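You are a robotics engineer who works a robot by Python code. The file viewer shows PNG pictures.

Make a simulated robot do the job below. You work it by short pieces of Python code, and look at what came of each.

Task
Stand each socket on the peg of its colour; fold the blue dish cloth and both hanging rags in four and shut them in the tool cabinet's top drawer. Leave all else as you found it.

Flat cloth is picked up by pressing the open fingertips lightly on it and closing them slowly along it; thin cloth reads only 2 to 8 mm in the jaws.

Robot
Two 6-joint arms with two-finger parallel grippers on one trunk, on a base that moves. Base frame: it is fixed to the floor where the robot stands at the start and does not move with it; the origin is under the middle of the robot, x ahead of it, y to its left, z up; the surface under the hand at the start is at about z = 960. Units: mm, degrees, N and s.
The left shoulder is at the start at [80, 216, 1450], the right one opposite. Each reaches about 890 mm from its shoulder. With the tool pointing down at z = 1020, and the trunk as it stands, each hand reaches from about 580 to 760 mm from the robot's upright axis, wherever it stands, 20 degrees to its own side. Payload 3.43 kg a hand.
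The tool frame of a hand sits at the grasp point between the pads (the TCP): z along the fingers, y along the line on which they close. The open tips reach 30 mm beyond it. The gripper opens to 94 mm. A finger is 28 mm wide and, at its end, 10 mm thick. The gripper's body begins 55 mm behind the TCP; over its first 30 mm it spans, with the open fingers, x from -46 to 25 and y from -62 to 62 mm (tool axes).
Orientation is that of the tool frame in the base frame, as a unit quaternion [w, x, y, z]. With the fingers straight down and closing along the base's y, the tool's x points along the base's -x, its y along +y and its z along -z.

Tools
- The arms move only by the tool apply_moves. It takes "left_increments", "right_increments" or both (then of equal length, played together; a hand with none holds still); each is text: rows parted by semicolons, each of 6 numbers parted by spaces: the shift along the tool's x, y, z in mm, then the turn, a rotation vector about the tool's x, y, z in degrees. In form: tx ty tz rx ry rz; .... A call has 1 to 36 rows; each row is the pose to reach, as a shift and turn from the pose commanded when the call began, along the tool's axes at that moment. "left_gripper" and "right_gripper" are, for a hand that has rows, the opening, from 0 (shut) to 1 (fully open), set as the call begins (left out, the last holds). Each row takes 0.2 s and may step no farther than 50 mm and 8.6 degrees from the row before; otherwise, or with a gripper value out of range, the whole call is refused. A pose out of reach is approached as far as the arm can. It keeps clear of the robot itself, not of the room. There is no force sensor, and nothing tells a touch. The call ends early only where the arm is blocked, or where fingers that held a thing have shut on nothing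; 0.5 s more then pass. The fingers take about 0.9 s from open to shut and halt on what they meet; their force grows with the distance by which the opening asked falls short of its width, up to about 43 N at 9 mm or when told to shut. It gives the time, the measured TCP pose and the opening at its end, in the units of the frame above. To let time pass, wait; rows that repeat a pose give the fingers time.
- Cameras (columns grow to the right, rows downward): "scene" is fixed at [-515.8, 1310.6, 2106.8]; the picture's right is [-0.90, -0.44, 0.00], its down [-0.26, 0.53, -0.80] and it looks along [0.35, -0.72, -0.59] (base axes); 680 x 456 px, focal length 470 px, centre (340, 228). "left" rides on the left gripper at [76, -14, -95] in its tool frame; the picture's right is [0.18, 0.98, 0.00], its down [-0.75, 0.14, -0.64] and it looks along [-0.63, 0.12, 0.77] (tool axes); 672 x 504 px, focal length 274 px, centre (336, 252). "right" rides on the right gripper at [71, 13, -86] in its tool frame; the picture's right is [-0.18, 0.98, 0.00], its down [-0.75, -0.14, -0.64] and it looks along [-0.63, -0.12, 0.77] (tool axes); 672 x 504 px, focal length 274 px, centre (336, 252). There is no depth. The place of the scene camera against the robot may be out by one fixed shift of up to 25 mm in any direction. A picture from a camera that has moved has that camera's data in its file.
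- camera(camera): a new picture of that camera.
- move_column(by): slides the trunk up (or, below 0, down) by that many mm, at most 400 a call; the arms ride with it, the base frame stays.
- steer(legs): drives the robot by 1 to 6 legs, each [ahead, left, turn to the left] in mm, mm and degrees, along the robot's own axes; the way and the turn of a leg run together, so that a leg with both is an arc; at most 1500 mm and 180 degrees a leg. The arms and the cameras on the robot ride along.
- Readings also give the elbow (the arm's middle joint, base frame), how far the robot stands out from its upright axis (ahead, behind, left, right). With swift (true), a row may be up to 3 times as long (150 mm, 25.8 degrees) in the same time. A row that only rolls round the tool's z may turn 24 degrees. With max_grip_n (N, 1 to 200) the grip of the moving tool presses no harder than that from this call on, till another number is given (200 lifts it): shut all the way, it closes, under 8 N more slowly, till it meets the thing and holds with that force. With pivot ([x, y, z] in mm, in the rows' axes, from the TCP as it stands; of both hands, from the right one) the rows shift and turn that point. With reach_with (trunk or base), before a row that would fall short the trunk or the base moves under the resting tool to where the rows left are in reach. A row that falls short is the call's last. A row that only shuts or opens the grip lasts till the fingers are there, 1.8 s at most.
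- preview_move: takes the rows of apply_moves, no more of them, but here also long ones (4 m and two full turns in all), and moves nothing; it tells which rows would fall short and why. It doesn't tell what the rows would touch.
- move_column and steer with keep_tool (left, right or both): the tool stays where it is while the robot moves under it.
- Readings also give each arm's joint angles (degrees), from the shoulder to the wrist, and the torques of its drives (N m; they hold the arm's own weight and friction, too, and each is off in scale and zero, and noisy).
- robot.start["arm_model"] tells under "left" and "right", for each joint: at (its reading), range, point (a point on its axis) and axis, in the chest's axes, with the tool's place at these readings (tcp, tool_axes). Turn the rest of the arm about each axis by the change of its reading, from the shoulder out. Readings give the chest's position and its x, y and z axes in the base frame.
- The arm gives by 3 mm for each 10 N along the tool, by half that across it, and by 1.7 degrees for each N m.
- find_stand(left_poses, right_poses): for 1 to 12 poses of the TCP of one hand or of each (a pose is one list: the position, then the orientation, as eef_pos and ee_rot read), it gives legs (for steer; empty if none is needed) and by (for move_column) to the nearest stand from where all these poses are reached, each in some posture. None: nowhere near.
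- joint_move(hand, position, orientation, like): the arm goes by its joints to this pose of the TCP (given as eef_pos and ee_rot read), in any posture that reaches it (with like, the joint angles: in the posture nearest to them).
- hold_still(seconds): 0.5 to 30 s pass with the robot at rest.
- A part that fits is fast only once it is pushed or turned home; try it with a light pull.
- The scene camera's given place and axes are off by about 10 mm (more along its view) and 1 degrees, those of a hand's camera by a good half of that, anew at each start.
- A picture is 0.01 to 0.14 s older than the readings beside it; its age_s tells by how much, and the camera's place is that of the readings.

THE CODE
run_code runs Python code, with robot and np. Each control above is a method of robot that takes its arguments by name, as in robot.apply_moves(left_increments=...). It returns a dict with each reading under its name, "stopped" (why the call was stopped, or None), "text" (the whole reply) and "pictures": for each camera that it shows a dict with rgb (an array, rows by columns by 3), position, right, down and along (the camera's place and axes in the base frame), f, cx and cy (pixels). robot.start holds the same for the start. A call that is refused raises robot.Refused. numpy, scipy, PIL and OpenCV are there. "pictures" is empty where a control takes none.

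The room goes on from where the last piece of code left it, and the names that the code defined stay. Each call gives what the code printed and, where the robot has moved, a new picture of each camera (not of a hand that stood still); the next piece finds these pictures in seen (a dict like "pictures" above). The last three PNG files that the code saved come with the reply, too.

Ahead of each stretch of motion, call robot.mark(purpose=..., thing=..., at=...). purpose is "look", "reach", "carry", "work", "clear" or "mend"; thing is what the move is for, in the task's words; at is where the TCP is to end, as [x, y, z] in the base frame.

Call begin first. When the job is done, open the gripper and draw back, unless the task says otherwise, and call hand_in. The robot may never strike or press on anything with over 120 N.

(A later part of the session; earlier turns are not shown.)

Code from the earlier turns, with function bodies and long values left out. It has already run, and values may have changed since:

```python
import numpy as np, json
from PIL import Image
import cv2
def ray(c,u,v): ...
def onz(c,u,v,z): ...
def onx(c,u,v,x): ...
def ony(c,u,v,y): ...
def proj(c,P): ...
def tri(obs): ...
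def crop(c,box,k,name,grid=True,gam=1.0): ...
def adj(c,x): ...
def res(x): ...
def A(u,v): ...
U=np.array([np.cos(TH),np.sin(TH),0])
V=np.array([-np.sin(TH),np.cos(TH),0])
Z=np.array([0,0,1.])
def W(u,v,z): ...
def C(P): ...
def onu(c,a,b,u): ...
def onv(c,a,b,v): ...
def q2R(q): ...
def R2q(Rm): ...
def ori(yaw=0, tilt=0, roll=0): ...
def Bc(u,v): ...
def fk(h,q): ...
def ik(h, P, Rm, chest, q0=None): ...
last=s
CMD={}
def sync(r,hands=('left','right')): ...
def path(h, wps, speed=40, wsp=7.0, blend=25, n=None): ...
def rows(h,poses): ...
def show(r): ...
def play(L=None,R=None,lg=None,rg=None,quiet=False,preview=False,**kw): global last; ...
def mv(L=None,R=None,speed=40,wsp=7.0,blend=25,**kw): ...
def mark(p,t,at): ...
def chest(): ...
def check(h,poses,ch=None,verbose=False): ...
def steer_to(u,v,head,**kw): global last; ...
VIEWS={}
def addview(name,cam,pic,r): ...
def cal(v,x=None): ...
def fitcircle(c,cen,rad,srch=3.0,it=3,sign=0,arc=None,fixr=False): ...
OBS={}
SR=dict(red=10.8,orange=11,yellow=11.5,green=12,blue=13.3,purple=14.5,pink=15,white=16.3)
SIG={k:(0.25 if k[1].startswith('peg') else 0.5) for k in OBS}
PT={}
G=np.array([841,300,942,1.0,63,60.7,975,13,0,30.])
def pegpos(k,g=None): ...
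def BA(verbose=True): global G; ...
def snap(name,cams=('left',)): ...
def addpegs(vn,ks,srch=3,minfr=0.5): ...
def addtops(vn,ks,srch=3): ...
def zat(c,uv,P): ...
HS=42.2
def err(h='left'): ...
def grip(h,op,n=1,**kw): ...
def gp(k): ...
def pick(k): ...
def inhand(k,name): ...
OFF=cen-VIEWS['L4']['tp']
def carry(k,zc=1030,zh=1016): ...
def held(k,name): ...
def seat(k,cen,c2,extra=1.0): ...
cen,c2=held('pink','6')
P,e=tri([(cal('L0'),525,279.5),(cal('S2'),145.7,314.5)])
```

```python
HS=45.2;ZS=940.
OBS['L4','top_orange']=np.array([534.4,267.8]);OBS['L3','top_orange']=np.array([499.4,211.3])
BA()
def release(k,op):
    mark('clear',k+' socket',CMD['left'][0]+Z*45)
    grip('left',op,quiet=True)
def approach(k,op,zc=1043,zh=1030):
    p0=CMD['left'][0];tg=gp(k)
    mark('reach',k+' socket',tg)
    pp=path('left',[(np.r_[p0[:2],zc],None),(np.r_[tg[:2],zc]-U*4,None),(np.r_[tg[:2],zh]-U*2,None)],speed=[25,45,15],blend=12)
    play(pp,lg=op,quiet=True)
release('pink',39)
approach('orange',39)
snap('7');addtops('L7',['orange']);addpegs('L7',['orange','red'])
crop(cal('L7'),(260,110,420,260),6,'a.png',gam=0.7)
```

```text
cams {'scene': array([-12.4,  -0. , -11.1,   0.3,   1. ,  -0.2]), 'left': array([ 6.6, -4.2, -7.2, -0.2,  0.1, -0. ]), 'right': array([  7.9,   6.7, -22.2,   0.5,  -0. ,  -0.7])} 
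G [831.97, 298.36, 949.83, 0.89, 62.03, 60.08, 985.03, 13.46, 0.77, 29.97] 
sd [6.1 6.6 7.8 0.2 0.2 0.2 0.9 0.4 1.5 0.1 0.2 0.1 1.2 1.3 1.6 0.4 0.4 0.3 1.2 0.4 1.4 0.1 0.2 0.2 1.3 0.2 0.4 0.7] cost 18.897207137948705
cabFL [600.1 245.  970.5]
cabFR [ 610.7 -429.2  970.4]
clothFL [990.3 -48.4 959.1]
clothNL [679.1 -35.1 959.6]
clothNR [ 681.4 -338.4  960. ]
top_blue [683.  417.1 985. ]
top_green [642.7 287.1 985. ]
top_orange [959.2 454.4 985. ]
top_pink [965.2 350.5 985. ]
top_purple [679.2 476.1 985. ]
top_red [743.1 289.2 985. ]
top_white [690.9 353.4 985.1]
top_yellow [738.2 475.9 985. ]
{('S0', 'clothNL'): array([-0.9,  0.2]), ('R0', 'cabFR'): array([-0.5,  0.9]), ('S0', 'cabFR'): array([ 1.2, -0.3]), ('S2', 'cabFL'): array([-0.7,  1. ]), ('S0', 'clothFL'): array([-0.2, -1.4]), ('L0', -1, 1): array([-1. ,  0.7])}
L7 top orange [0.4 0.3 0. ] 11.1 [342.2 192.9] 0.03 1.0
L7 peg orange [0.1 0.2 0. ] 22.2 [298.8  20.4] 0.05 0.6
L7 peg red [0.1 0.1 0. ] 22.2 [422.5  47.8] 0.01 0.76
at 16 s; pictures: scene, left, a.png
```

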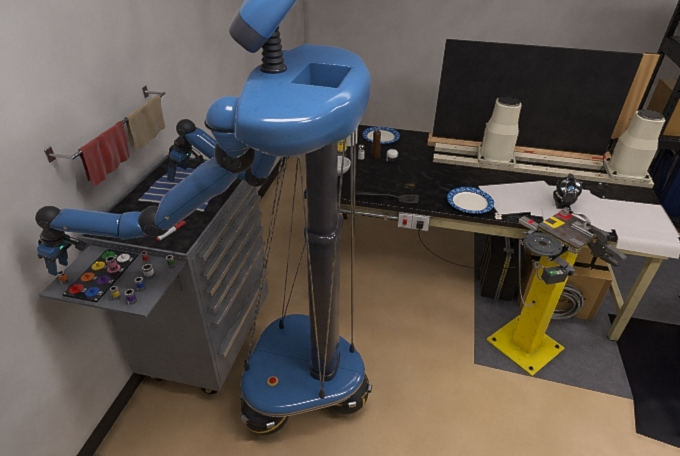

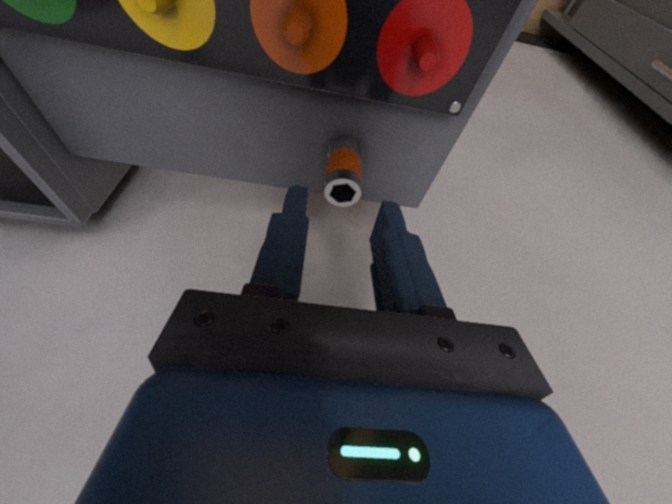

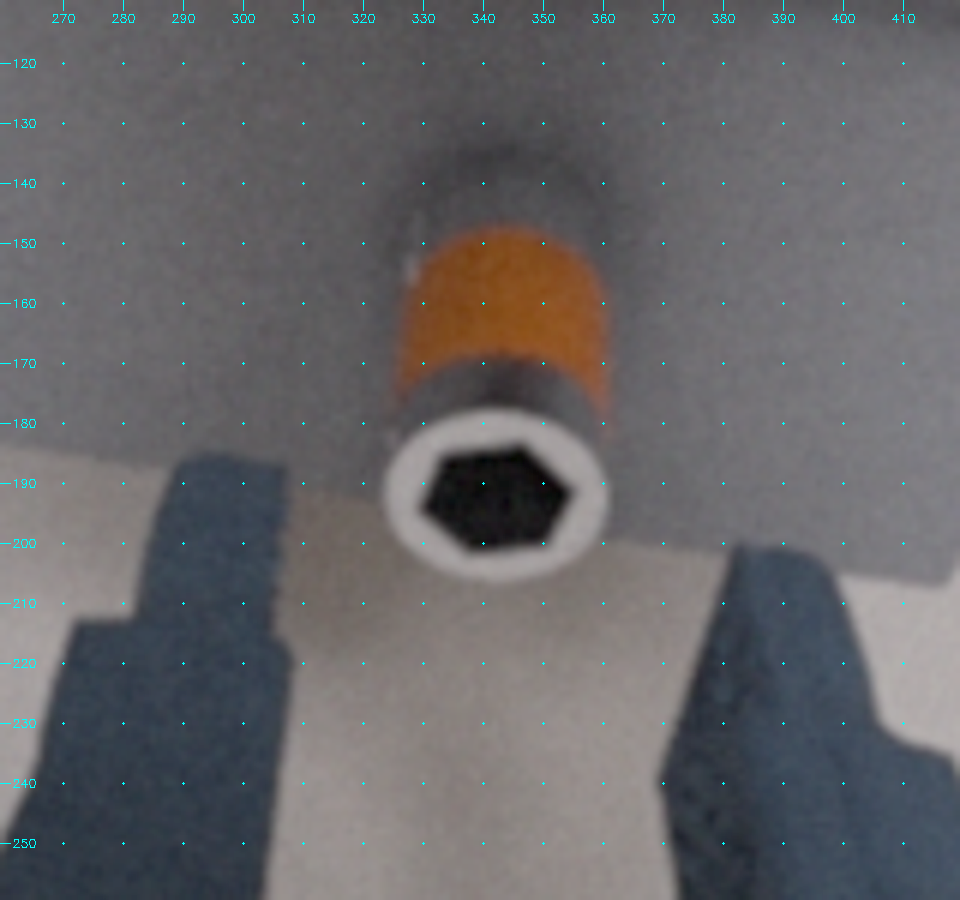

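```python
def take(k,name,zc=1030):
    global OFF
    pick(k);v=snap(name)[0];c=cal(v)
    cen,rad,px,e,fr=fitcircle(c,PT['top_'+k],SR[k],sign=-1,fixr=True);OFF=cen-v['tp'];print('off',C(OFF),round(e,2),round(fr,2))
    assert abs(last['left_opening']-2*SR[k])<3 and np.linalg.norm(C(OFF)-[3.7,-.3,-3.3])<3
    carry(k,zc=zc,zh=1019)
    return held(k,name+'h')
cen,c2=take('orange','8')
```

```text
l uvz [954.7 454.  988.5] err [-0.7 -0.1  0.5] [ 0. -0.  0.] open 21.1 q [15.6, 44.1, 0.0, 47.6, 4.1, -77.2, -15.9]
r uvz [ 814.1 -123.1 1095.2] err [-0.5 -0.4  0.2] [0. 0. 0.] open 94.1 q [-2.1, 17.3, 0.0, 111.8, -0.9, -107.1, 1.7]
t 18.3 stopped None chest [ 245.6   79.5 1449.5] 11.8
width 21.1
off [ 4.4 -0.3 -3.5] 0.23 0.61
l uvz [ 887.   418.9 1020.5] err [-0.7 -0.8  1.5] [ 0.  -0.1  0. ] open 21.1 q [13.9, 29.4, 0.0, 79.3, 3.6, -94.0, -13.0]
r uvz [ 813.9 -123.2 1095.3] err [-0.7 -0.5  0.3] [0. 0. 0.] open 94.1 q [-2.1, 17.2, 0.0, 111.8, -0.9, -107.1, 1.7]
t 20.3 stopped None chest [ 245.4   79.3 1449.5] 11.8
held top [ 891.4  418.4 1017. ] off [ 4.4 -0.5 -3.5] 0.23 0.54
disc [891.8 419.3 949.8] [-0.3 -0.1  0. ] 0.23 0.79
socket - disc [-0.4 -0.9 67.2]
at 20 s; pictures: scene, left, a.png
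```

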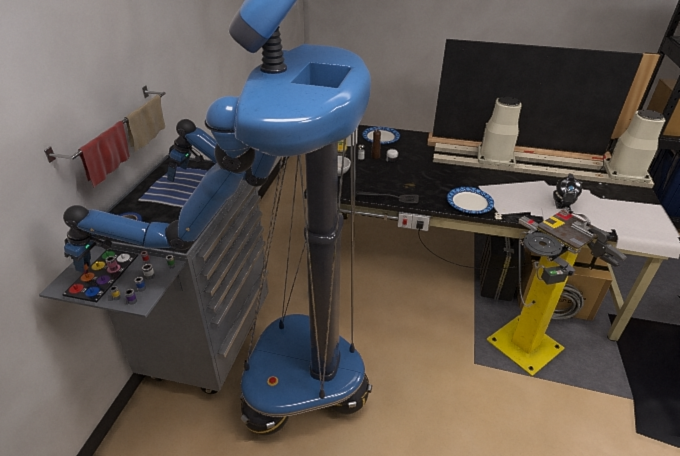

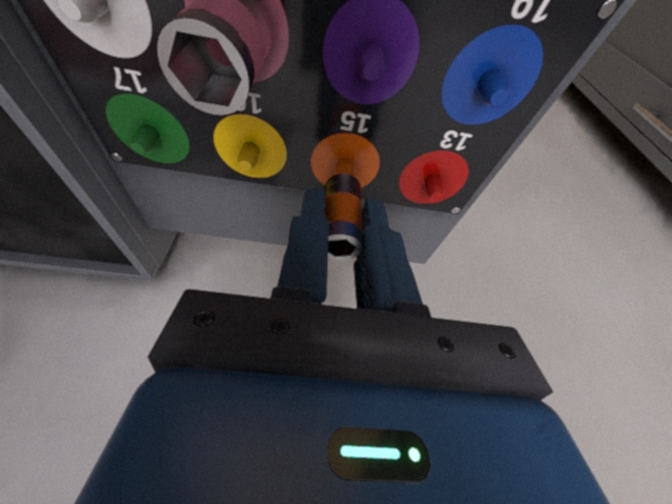

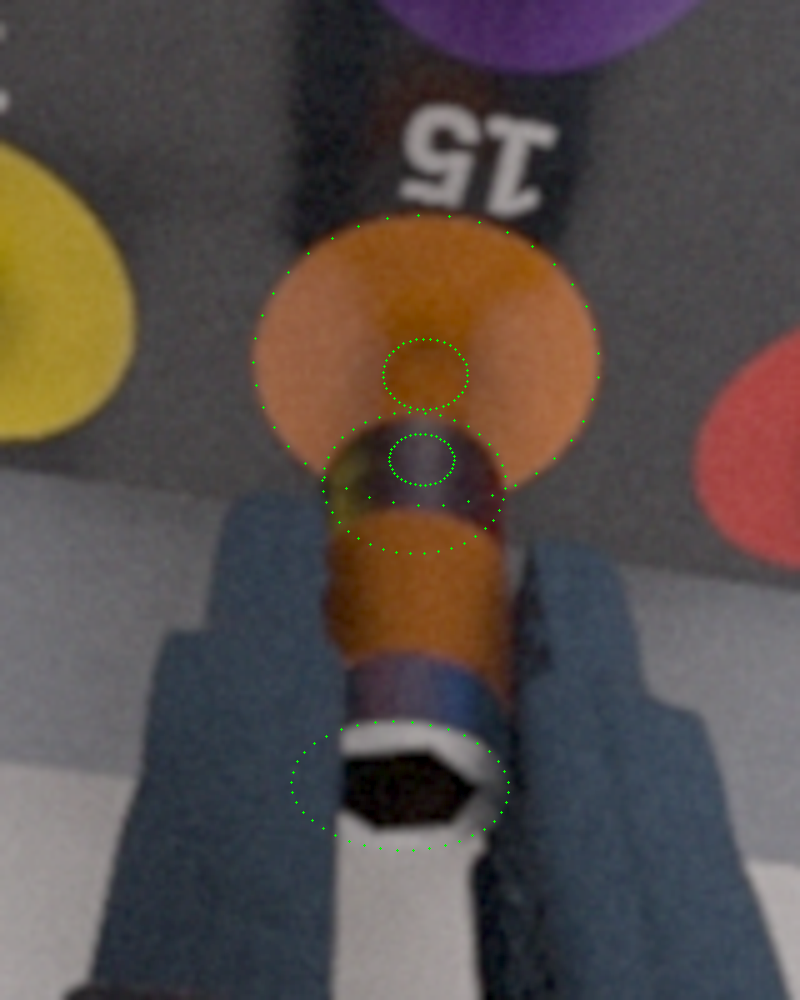

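```python
def finish(k,cen,c2):
    r=seat(k,cen,c2,extra=0.5)
    top=r['left_eef_pos'][2]+OFF[2];print('top z',top)
    assert top<G[2]+HS+1.5
    v=snap('seat'+k)[0];c=cal(v);c3,rad,px,e,fr=fitcircle(c,v['tp']+OFF,SR[k],sign=-1,fixr=True);print('slip',C(c3-v['tp']-OFF),'to peg',C(c3-pegpos(k)),round(fr,2))
    assert np.linalg.norm(c3-v['tp']-OFF)<1.5
    release(k,2*SR[k]+9)
def look(k,name):
    snap(name);c=cal('L'+name)
    cen,rad,px,e,fr=fitcircle(c,PT['top_'+k],SR[k],srch=4,sign=-1);print('top',k,C(cen),C(cen-PT['top_'+k]),round(rad,1),round(e,2),round(fr,2))
    assert fr>0.6 and abs(rad-SR[k])<1.2
    PT['top_'+k]=cen;SR[k]=rad;OBS['L'+name,'top_'+k]=px;SIG['L'+name,'top_'+k]=0.4
finish('orange',cen,c2)
approach('yellow',38);look('yellow','9')
cen,c2=take('yellow','10',zc=1062)
```

```text
l uvz [887.2 420.3 998.6] err [-0.9 -0.3  2.1] [ 0. -0.  0.] open 21.1 q [14.1, 28.8, 0.0, 76.3, 3.6, -90.5, -13.4]
r uvz [ 814.  -123.1 1095.3] err [-0.6 -0.4  0.3] [0. 0. 0.] open 94.1 q [-2.1, 17.3, 0.0, 111.8, -0.9, -107.1, 1.7]
t 21.5 stopped None chest [ 245.4   79.4 1449.6] 11.8
[0.82, 11.92, -0.26, 5.75, -0.28, 0.32, -0.02]
top z 995.1334824596538
slip [ 0.2 -0.3  0. ] to peg [-0.3  0.3 45.3] 0.57
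top yellow [738.6 475.8 985. ] [ 0.4 -0.1  0. ] 11.4 0.13 1.0
l uvz [734.6 475.7 989.1] err [-1.2 -0.7  1.1] [ 0. -0.  0.] open 21.4 q [27.1, 8.8, 0.0, 104.2, 6.8, -99.6, -25.0]
r uvz [ 814.  -123.1 1095.3] err [-0.6 -0.4  0.3] [0. 0. 0.] open 94.1 q [-2.1, 17.3, 0.0, 111.8, -0.9, -107.1, 1.7]
t 26.1 stopped None chest [ 245.5   79.4 1449.5] 11.8
width 21.4
off [ 4.1 -0.7 -4.1] 0.22 0.6
l uvz [ 888.5  359.4 1019.8] err [-0.4 -0.7  0.8] [ 0. -0.  0.] open 21.4 q [7.4, 27.8, 0.0, 81.9, 1.9, -94.8, -6.9]
r uvz [ 814.5 -123.3 1095. ] err [-0.1 -0.6  0. ] [0. 0. 0.] open 94.1 q [-2.1, 17.3, 0.0, 111.8, -0.9, -107.1, 1.7]
t 28.8 stopped None chest [ 246.2   79.3 1449.5] 11.8
held top [ 892.4  358.5 1015.7] off [ 3.8 -0.9 -4.1] 0.32 0.54
disc [893.  359.2 949.8] [-0.  -0.2  0. ] 0.02 0.75
socket - disc [-0.6 -0.7 65.9]
at 29 s; pictures: scene, left, a.png
```

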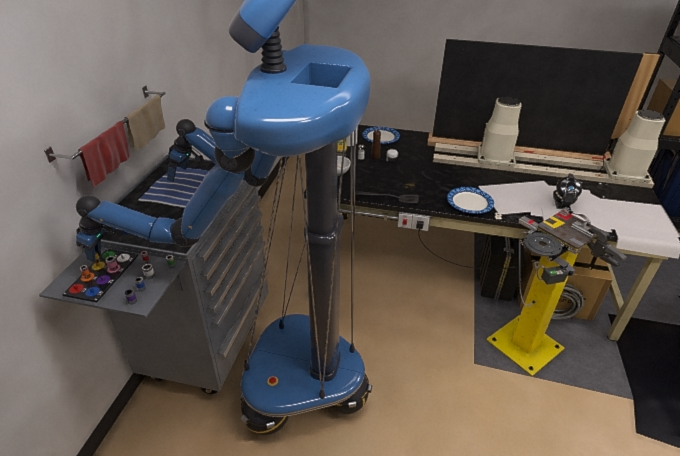

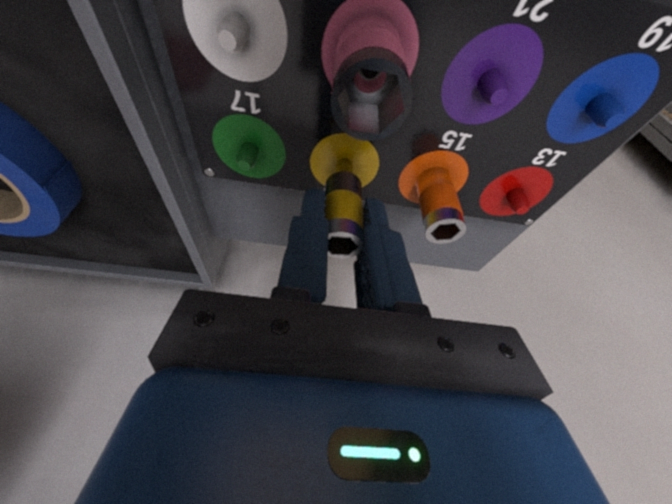

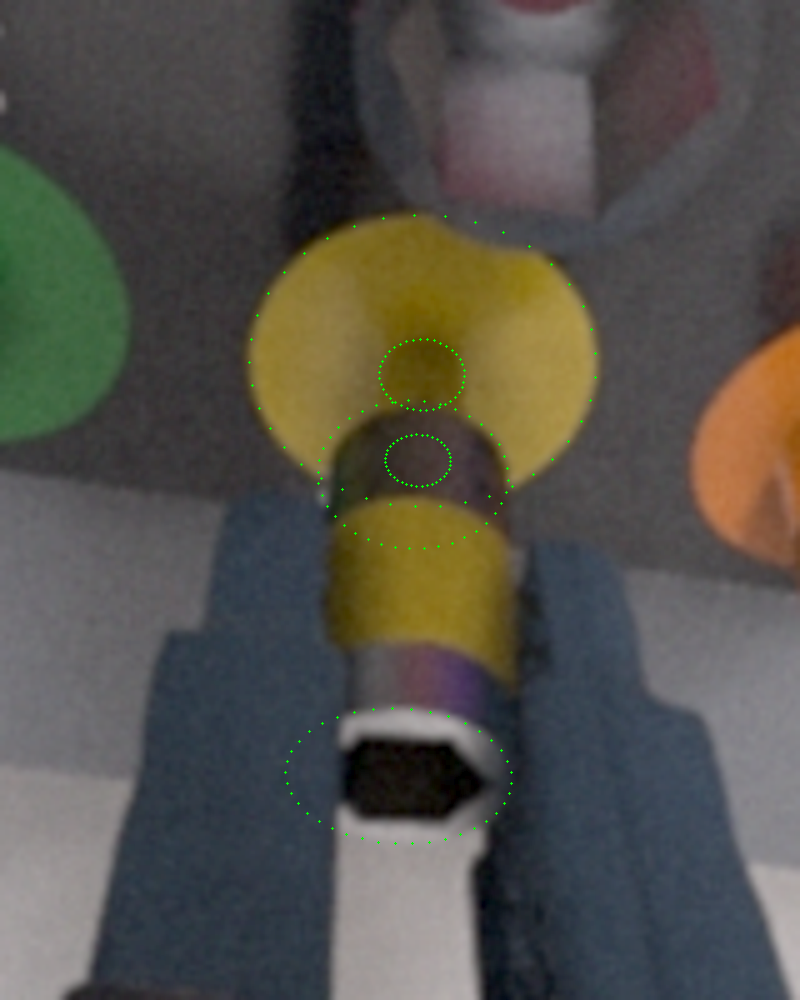

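```python
def fixv(cen):
    tp=np.array(last['left_eef_pos']);return cen+V*(-0.2-(cen-tp)@V)
finish('yellow',fixv(cen),c2)
SR['red']=11
approach('red',38);look('red','11')
cen,c2=take('red','12',zc=1058)
```

```text
l uvz [888.7 359.7 999.1] err [-0.9 -0.4  1.3] [-0.1 -0.   0. ] open 21.4 q [7.4, 27.2, 0.0, 79.1, 1.9, -91.4, -7.0]
r uvz [ 814.1 -123.1 1095.2] err [-0.5 -0.4  0.2] [0. 0. 0.] open 94.1 q [-2.1, 17.3, 0.0, 111.8, -0.9, -107.1, 1.7]
t 30.2 stopped None chest [ 245.6   79.5 1449.5] 11.8
[0.83, 12.49, -0.8, 5.76, -0.29, 0.27, -0.01]
top z 994.9903819375816
slip [-0.3  0.2  0. ] to peg [-0.6 -0.2 45.2] 0.58
top red [743.6 289.5 985. ] [0.5 0.3 0. ] 11.3 0.09 1.0
l uvz [739.7 289.6 989. ] err [-0.8 -0.6  1. ] [-0.1 -0.   0. ] open 21.4 q [-0.6, 3.1, 0.0, 111.3, -0.1, -99.4, 0.7]
r uvz [ 814.  -123.2 1095.3] err [-0.6 -0.5  0.3] [0. 0. 0.] open 94.1 q [-2.1, 17.3, 0.0, 111.8, -0.9, -107.1, 1.7]
t 34.7 stopped None chest [ 245.5   79.4 1449.5] 11.8
width 21.4
off [ 3.8 -0.2 -4. ] 0.22 0.49
l uvz [ 886.1  479.8 1019.8] err [-1.3  0.   0.8] [0.  0.1 0. ] open 21.4 q [20.2, 32.2, 0.0, 74.4, 5.1, -92.6, -19.2]
r uvz [ 814.3 -122.9 1095.2] err [-0.2 -0.2  0.2] [0. 0. 0.] open 94.1 q [-2.1, 17.3, 0.0, 111.8, -0.9, -107.1, 1.7]
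t 37.5 stopped None chest [ 245.9   79.8 1449.5] 11.8
held top [ 889.7  479.2 1015.8] off [ 3.6 -0.5 -4. ] 0.23 0.58
disc [890.9 479.6 949.8] [-0.3  0.1  0. ] 0.25 0.78
socket - disc [-1.2 -0.4 66. ]
at 38 s; pictures: scene, left, a.png
```

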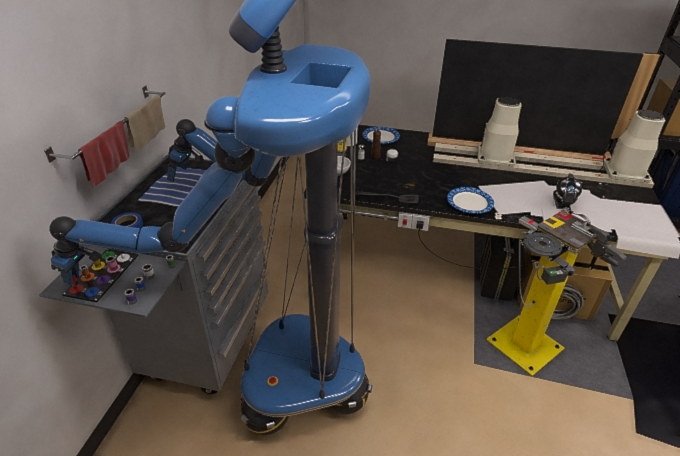

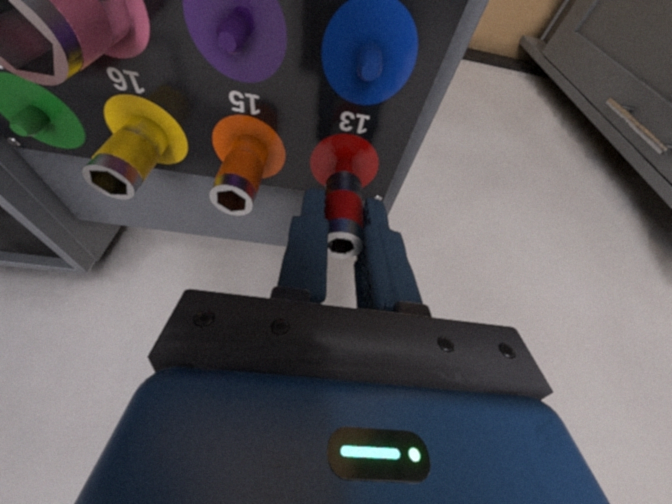

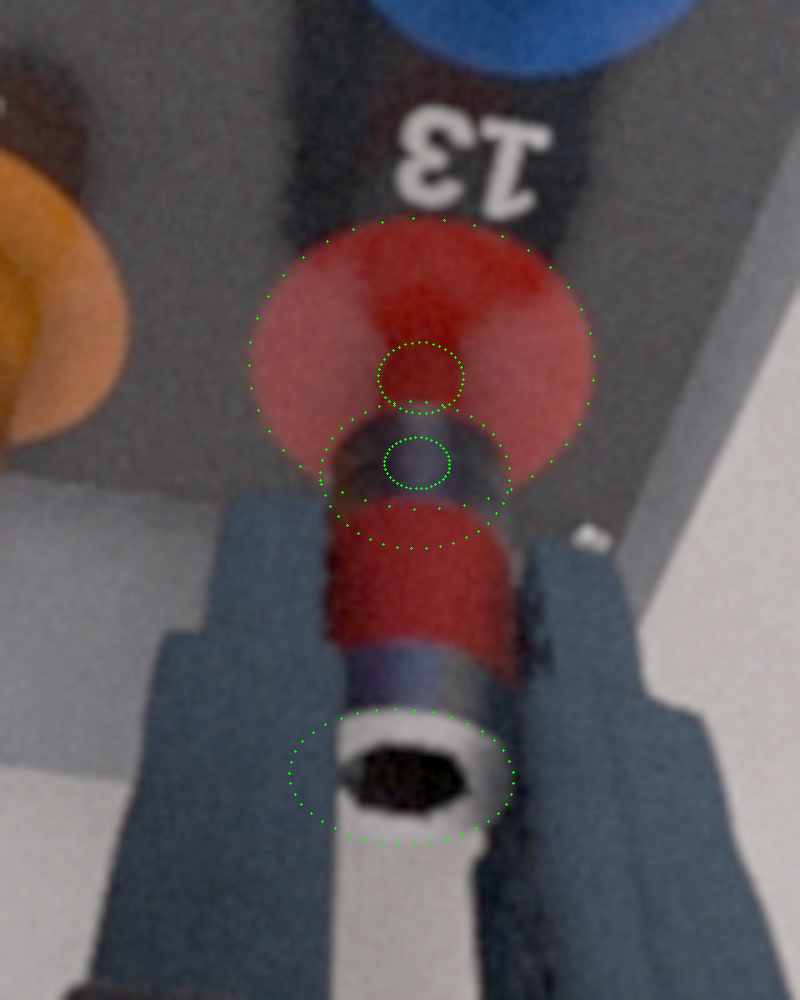

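```python
finish('red',fixv(cen),c2)
approach('purple',42);look('purple','13');addtops('L13',['blue'])
cen,c2=take('purple','14',zc=1042)
```

```text
l uvz [887.6 479.9 999. ] err [-1.   0.1  1.3] [0.  0.1 0. ] open 21.4 q [20.2, 32.0, 0.0, 71.0, 5.1, -89.0, -19.5]
r uvz [ 814.2 -123.  1095.2] err [-0.4 -0.2  0.2] [0. 0. 0.] open 94.1 q [-2.1, 17.2, 0.0, 111.8, -0.9, -107.1, 1.7]
t 38.8 stopped None chest [ 245.7   79.7 1449.5] 11.8
[0.73, 12.92, -0.28, 5.98, -0.17, 0.28, -0.02]
top z 995.0308581225349
slip [-0.  -0.4  0. ] to peg [ 0.1 -0.2 45.2] 0.67
top purple [679.5 477.3 985. ] [0.4 1.3 0. ] 14.4 0.03 1.0
L13 top blue [-0.1  0.4  0. ] 13.1 [245.4 182. ] 0.04 1.0
l uvz [674.8 477.9 989.2] err [-1.2 -0.7  1.2] [-0.1  0.2  0. ] open 27.6 q [31.9, 1.2, 0.0, 113.6, 7.9, -102.0, -29.2]
r uvz [ 814.2 -123.  1095.2] err [-0.4 -0.2  0.2] [0. 0. 0.] open 94.1 q [-2.1, 17.3, 0.0, 111.8, -0.9, -107.1, 1.7]
t 43.6 stopped None chest [ 245.7   79.7 1449.5] 11.8
width 27.6
off [ 5.3 -0.2 -4.2] 0.05 0.65
l uvz [ 824.   418.5 1020.4] err [-0.8 -0.1  1.4] [-0.1  0.1  0. ] open 27.6 q [15.7, 19.8, 0.0, 94.6, 4.1, -100.0, -14.3]
r uvz [ 813.8 -122.9 1095.4] err [-0.7 -0.1  0.4] [0. 0. 0.] open 94.1 q [-2.1, 17.2, 0.0, 111.8, -0.9, -107.1, 1.7]
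t 45.6 stopped None chest [ 245.2   79.8 1449.5] 11.8
held top [ 829.5  418.4 1016.2] off [ 5.4 -0.2 -4.2] 0.23 0.67
disc [830.  418.5 949.8] [-0.1  0.   0. ] 0.23 0.65
socket - disc [-0.5 -0.1 66.4]
at 46 s; pictures: scene, left, a.png
```

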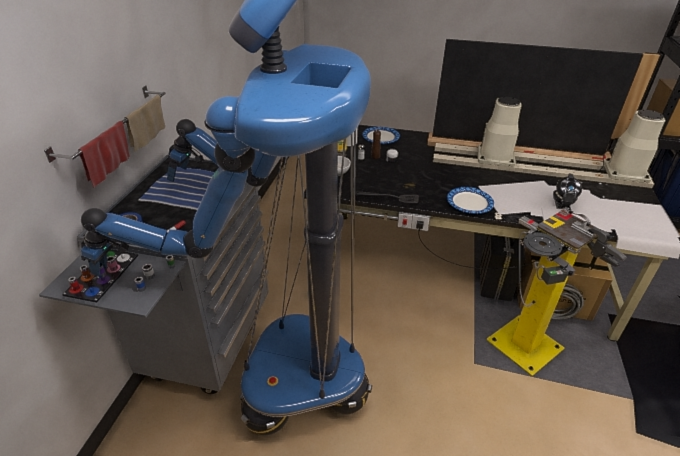

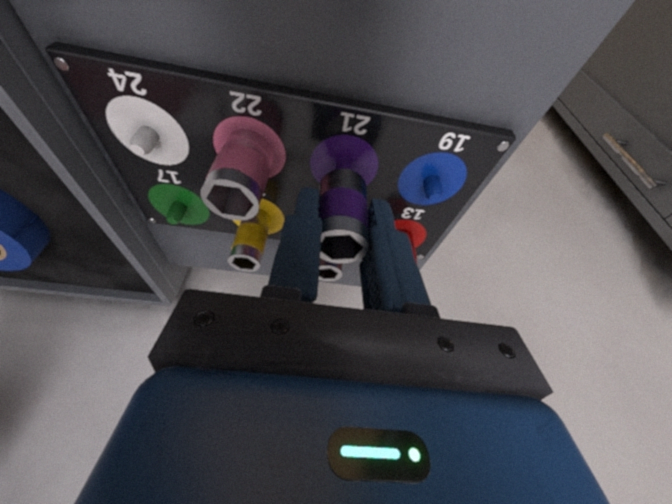

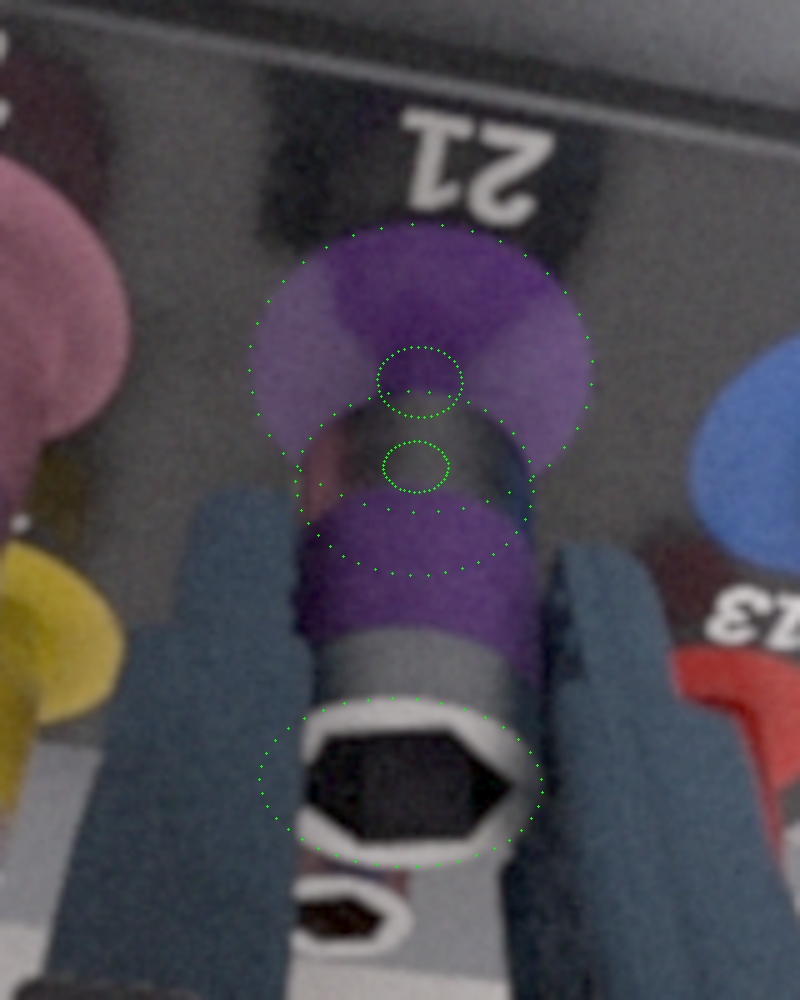

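```python
finish('purple',fixv(cen),c2)
approach('blue',41);look('blue','15')
cen,c2=take('blue','16',zc=1030)
assert np.linalg.norm((cen-c2)[:2])<2.5
finish('blue',fixv(cen),c2)
approach('green',38);look('green','17');addtops('L17',['white'])
cen,c2=take('green','18',zc=1030)
```

```text
l uvz [824.  418.3 998.9] err [-1.3 -0.5  1.6] [-0.1  0.1  0. ] open 27.6 q [15.7, 18.9, 0.0, 92.0, 4.0, -96.5, -14.6]
r uvz [ 814.1 -123.1 1095.3] err [-0.5 -0.3  0.3] [0. 0. 0.] open 94.1 q [-2.1, 17.3, 0.0, 111.8, -0.9, -107.1, 1.7]
t 46.9 stopped None chest [ 245.6   79.6 1449.5] 11.8
[0.7, 10.0, -0.39, 6.1, -0.24, 0.24, -0.05]
top z 994.7275062273401
slip [0.3 0.1 0. ] to peg [-0.5 -0.3 44.9] 0.69
top blue [683.1 417.4 985. ] [0.1 0.3 0. ] 13.2 0.04 1.0
l uvz [679.1 417.  988.8] err [-1.  -1.2  0.8] [0.  0.1 0. ] open 25.0 q [22.3, -2.5, 0.0, 117.6, 5.7, -101.2, -20.4]
r uvz [ 814.  -123.1 1095.3] err [-0.6 -0.4  0.3] [0. 0. 0.] open 94.1 q [-2.1, 17.3, 0.0, 111.8, -0.9, -107.1, 1.7]
t 51.1 stopped None chest [ 245.5   79.4 1449.5] 11.8
width 25.0
off [ 4.  -0.3 -3.8] 0.09 0.65
l uvz [ 823.9  478.9 1020.7] err [-1.3  0.   1.7] [0.  0.1 0. ] open 25.0 q [22.6, 22.8, 0.0, 90.0, 5.7, -99.0, -20.9]
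r uvz [ 813.9 -123.  1095.2] err [-0.7 -0.3  0.2] [0. 0. 0.] open 94.1 q [-2.1, 17.2, 0.0, 111.8, -0.9, -107.1, 1.7]
t 53.0 stopped None chest [ 245.4   79.5 1449.5] 11.8
held top [ 827.9  478.2 1016.9] off [ 4.1 -0.6 -3.8] 0.24 0.68
disc [828.9 478.3 949.8] [-0.3 -0.3  0. ] 0.22 0.76
socket - disc [-0.9 -0.1 67.1]
l uvz [825.1 478.2 998.7] err [-1.  -0.3  2.1] [0.  0.1 0. ] open 25.0 q [22.5, 22.0, 0.0, 87.2, 5.7, -95.3, -21.1]
r uvz [ 814.1 -123.1 1095.2] err [-0.5 -0.3  0.2] [0. 0. 0.] open 94.1 q [-2.1, 17.3, 0.0, 111.8, -0.9, -107.1, 1.7]
t 54.2 stopped None chest [ 245.7   79.6 1449.6] 11.8
[0.96, 9.63, -0.63, 5.41, -0.1, 0.02, -0.08]
top z 994.9406252950101
slip [ 0.2 -0.   0. ] to peg [ 0.1 -0.7 45.1] 0.74
top green [643.  287.2 985. ] [0.3 0.1 0. ] 12.0 0.02 1.0
L17 top white [ 1.2 -1.3  0. ] 17.6 [412.3 253.4] 0.28 0.54
l uvz [639.6 287.  989.5] err [-0.4 -0.8  1.5] [-0.1 -0.  -0.1] open 22.6 q [-1.5, -12.6, 0.0, 127.4, -0.4, -99.8, 1.5]
r uvz [ 813.8 -123.2 1095.3] err [-0.8 -0.4  0.3] [0. 0. 0.] open 94.1 q [-2.1, 17.2, 0.0, 111.8, -0.9, -107.1, 1.7]
t 59.9 stopped None chest [ 245.3   79.3 1449.5] 11.8
width 22.6
off [ 4.7 -0.2 -4.5] 0.22 0.61
l uvz [ 889.6  299.8 1020.1] err [0.2 0.3 1.1] [-0.1 -0.  -0.1] open 22.6 q [0.7, 27.3, 0.0, 82.6, 0.2, -94.9, -0.5]
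r uvz [ 813.9 -123.  1095.2] err [-0.7 -0.3  0.2] [0. 0. 0.] open 94.1 q [-2.1, 17.2, 0.0, 111.8, -0.9, -107.1, 1.7]
t 62.2 stopped None chest [ 245.3   79.5 1449.5] 11.8
held top [ 894.4  299.4 1015.6] off [ 4.8 -0.4 -4.5] 0.25 0.44
disc [893.9 299.4 949.8] [-0.1  0.1  0. ] 0.05 0.83
socket - disc [ 0.5  0.  65.8]
at 62 s; pictures: scene, left, a.png
```

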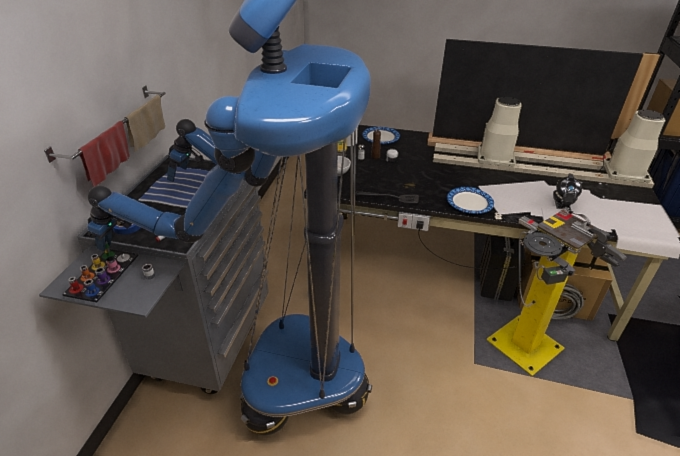

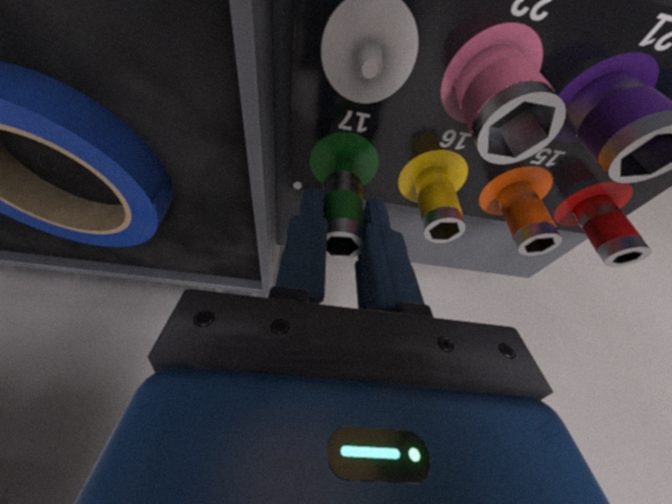

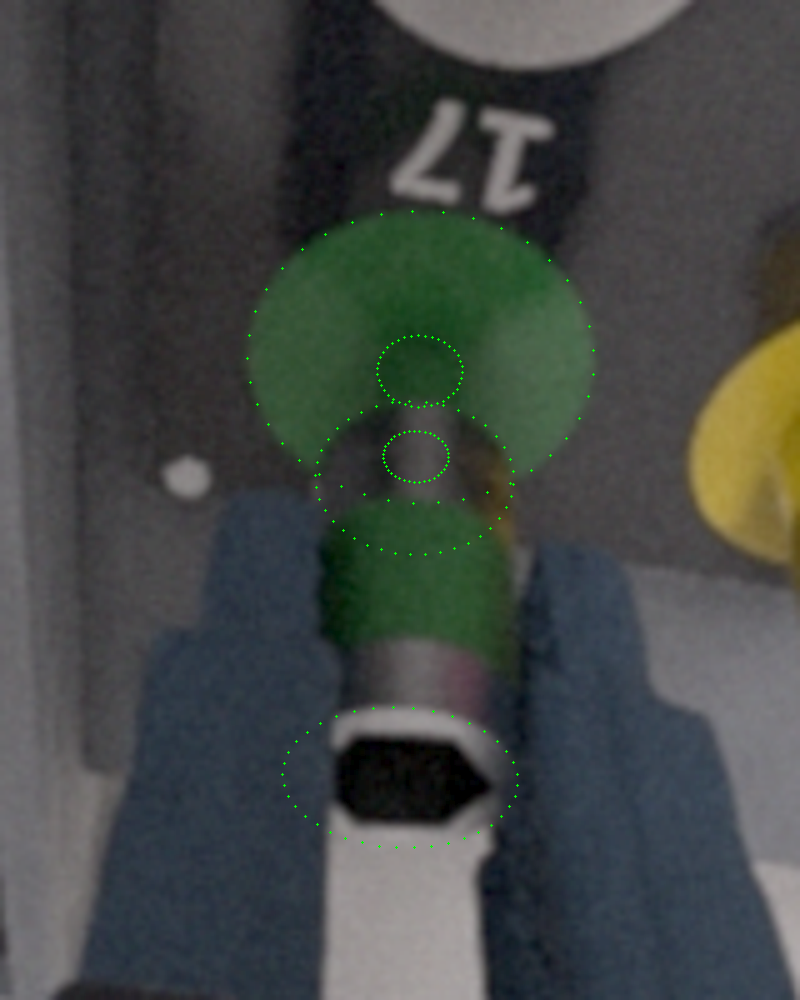

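```python
OBS.pop(('L17','top_white'),None)
finish('green',fixv(cen),c2)
approach('white',47);look('white','19')
cen,c2=take('white','20',zc=1030)
assert np.linalg.norm((cen-c2)[:2])<2.5
finish('white',fixv(cen),c2)
```

```text
l uvz [888.2 299.2 999.3] err [-0.7 -0.1  1.4] [ 0.  -0.1  0. ] open 22.6 q [0.7, 26.4, 0.0, 80.4, 0.2, -91.6, -0.5]
r uvz [ 813.9 -123.2 1095.2] err [-0.7 -0.5  0.2] [0. 0. 0.] open 94.1 q [-2.1, 17.2, 0.0, 111.8, -0.9, -107.1, 1.7]
t 63.6 stopped None chest [ 245.3   79.3 1449.6] 11.8
[0.48, 11.38, -0.82, 5.19, -0.16, 0.13, -0.04]
top z 994.8172567560712
slip [ 0.1 -0.2  0. ] to peg [-1.  -0.6 45. ] 0.61
top white [690.9 353.8 985.1] [0.  0.4 0. ] 16.3 0.02 1.0
l uvz [687.  354.2 988.9] err [-0.4 -0.4  0.9] [0.  0.1 0. ] open 31.4 q [11.0, -4.1, 0.0, 119.3, 2.7, -100.5, -10.0]
r uvz [ 813.8 -123.2 1095.2] err [-0.8 -0.4  0.2] [0. 0. 0.] open 94.1 q [-2.1, 17.2, 0.0, 111.8, -0.9, -107.1, 1.7]
t 68.5 stopped None chest [ 245.3   79.3 1449.6] 11.8
width 31.4
off [ 4.1 -0.2 -3.8] 0.02 0.68
l uvz [ 827.7  298.5 1019.8] err [-0.3 -0.1  0.8] [0.  0.1 0. ] open 31.4 q [0.6, 17.8, 0.0, 97.5, 0.1, -100.4, -0.4]
r uvz [ 813.9 -122.9 1095.2] err [-0.6 -0.2  0.2] [0. 0. 0.] open 94.1 q [-2.1, 17.2, 0.0, 111.8, -0.9, -107.1, 1.7]
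t 70.4 stopped None chest [ 245.4   79.7 1449.5] 11.8
held top [ 831.9  298.1 1016. ] off [ 4.2 -0.5 -3.8] 0.16 0.72
disc [831.7 298.4 949.8] [-0.2  0.1  0. ] 0.02 0.72
socket - disc [ 0.1 -0.3 66.1]
l uvz [827.5 298.3 998.9] err [-0.3 -0.4  1.3] [ 0. -0.  0.] open 31.4 q [0.6, 16.8, 0.0, 95.0, 0.1, -96.8, -0.4]
r uvz [ 813.9 -123.1 1095.3] err [-0.7 -0.4  0.3] [0. 0. 0.] open 94.1 q [-2.1, 17.3, 0.0, 111.8, -0.9, -107.1, 1.7]
t 71.7 stopped None chest [ 245.3   79.4 1449.6] 11.8
[0.46, 9.84, -0.62, 5.26, -0.26, 0.31, -0.06]
top z 995.0513411960973
slip [0. 0. 0.] to peg [-0.4 -0.3 45.2] 0.64
at 73 s; pictures: scene, left, a.png
```

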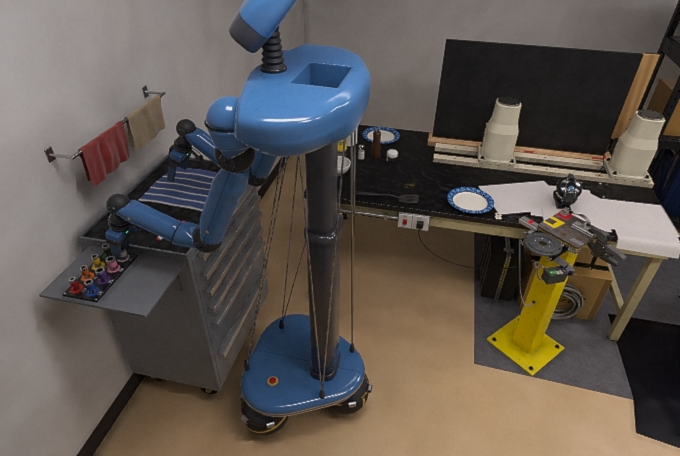

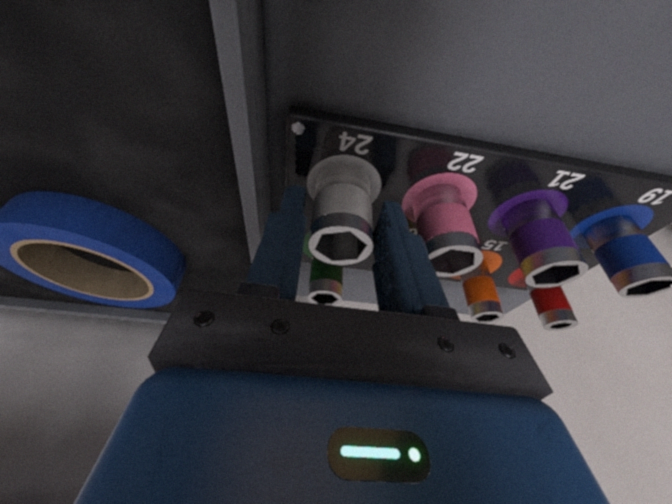

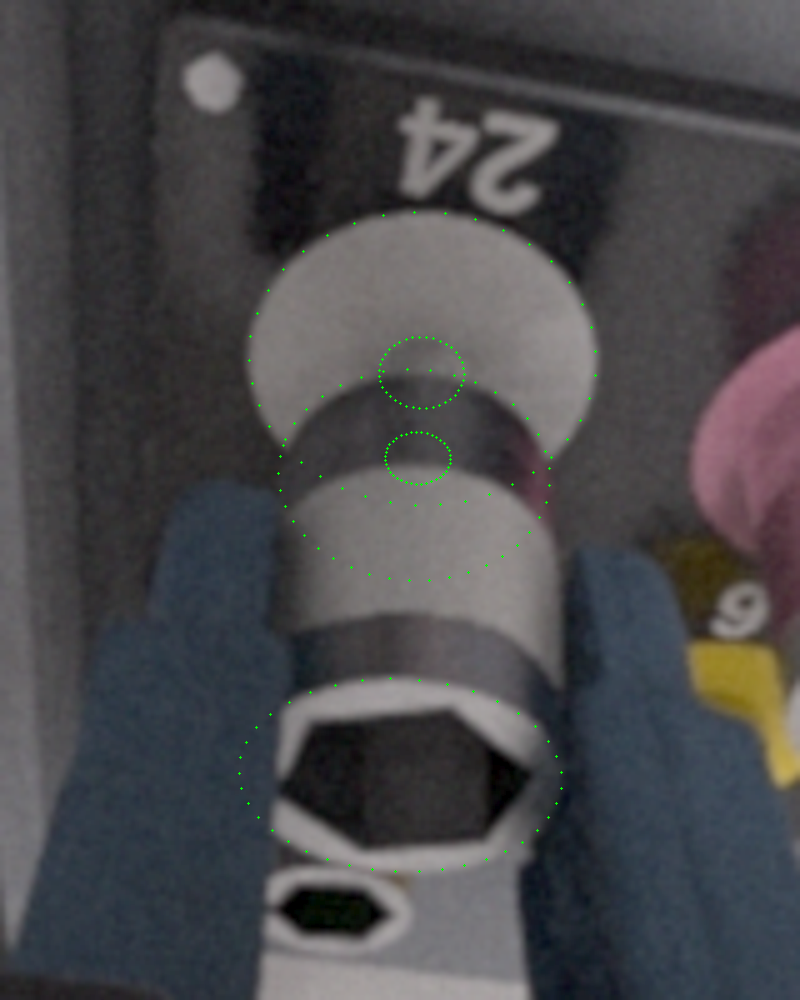

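```python
_p=pegpos('white');TH=np.radians(12.9)
U=np.array([np.cos(TH),np.sin(TH),0]);V=np.array([-np.sin(TH),np.cos(TH),0])
G[:2]=C(_p)[:2];G[3]-=0.9
for n in('cabFL','cabFR','clothFL','clothNL','clothNR'): print(n,C(PT[n]))
SC=cal('S0')
for uv in[(302,356),(341,322),(371,397),(407,357)]: print('rod foot',onz(SC,*uv,230))
crop(cal('L0'),(60,170,260,340),6,'a.png',gam=0.7)
crop(cal('L1'),(290,0,460,110),7,'b.png',gam=0.7)
crop(cal('R1'),(240,0,440,230),5,'c.png',gam=0.7)
```

```text
cabFL [603.8 235.5 970.5]
cabFR [ 603.9 -438.8  970.4]
clothFL [989.4 -63.9 959.1]
clothNL [678.5 -45.7 959.6]
clothNR [ 676. -349.  960.]
rod foot [237.9  84.8 230. ]
rod foot [ 162.5 -193.1  230. ]
rod foot [-147.4  142.4  230. ]
rod foot [-219.4 -135.6  230. ]
at 73 s; pictures: a.png, b.png, c.png
```

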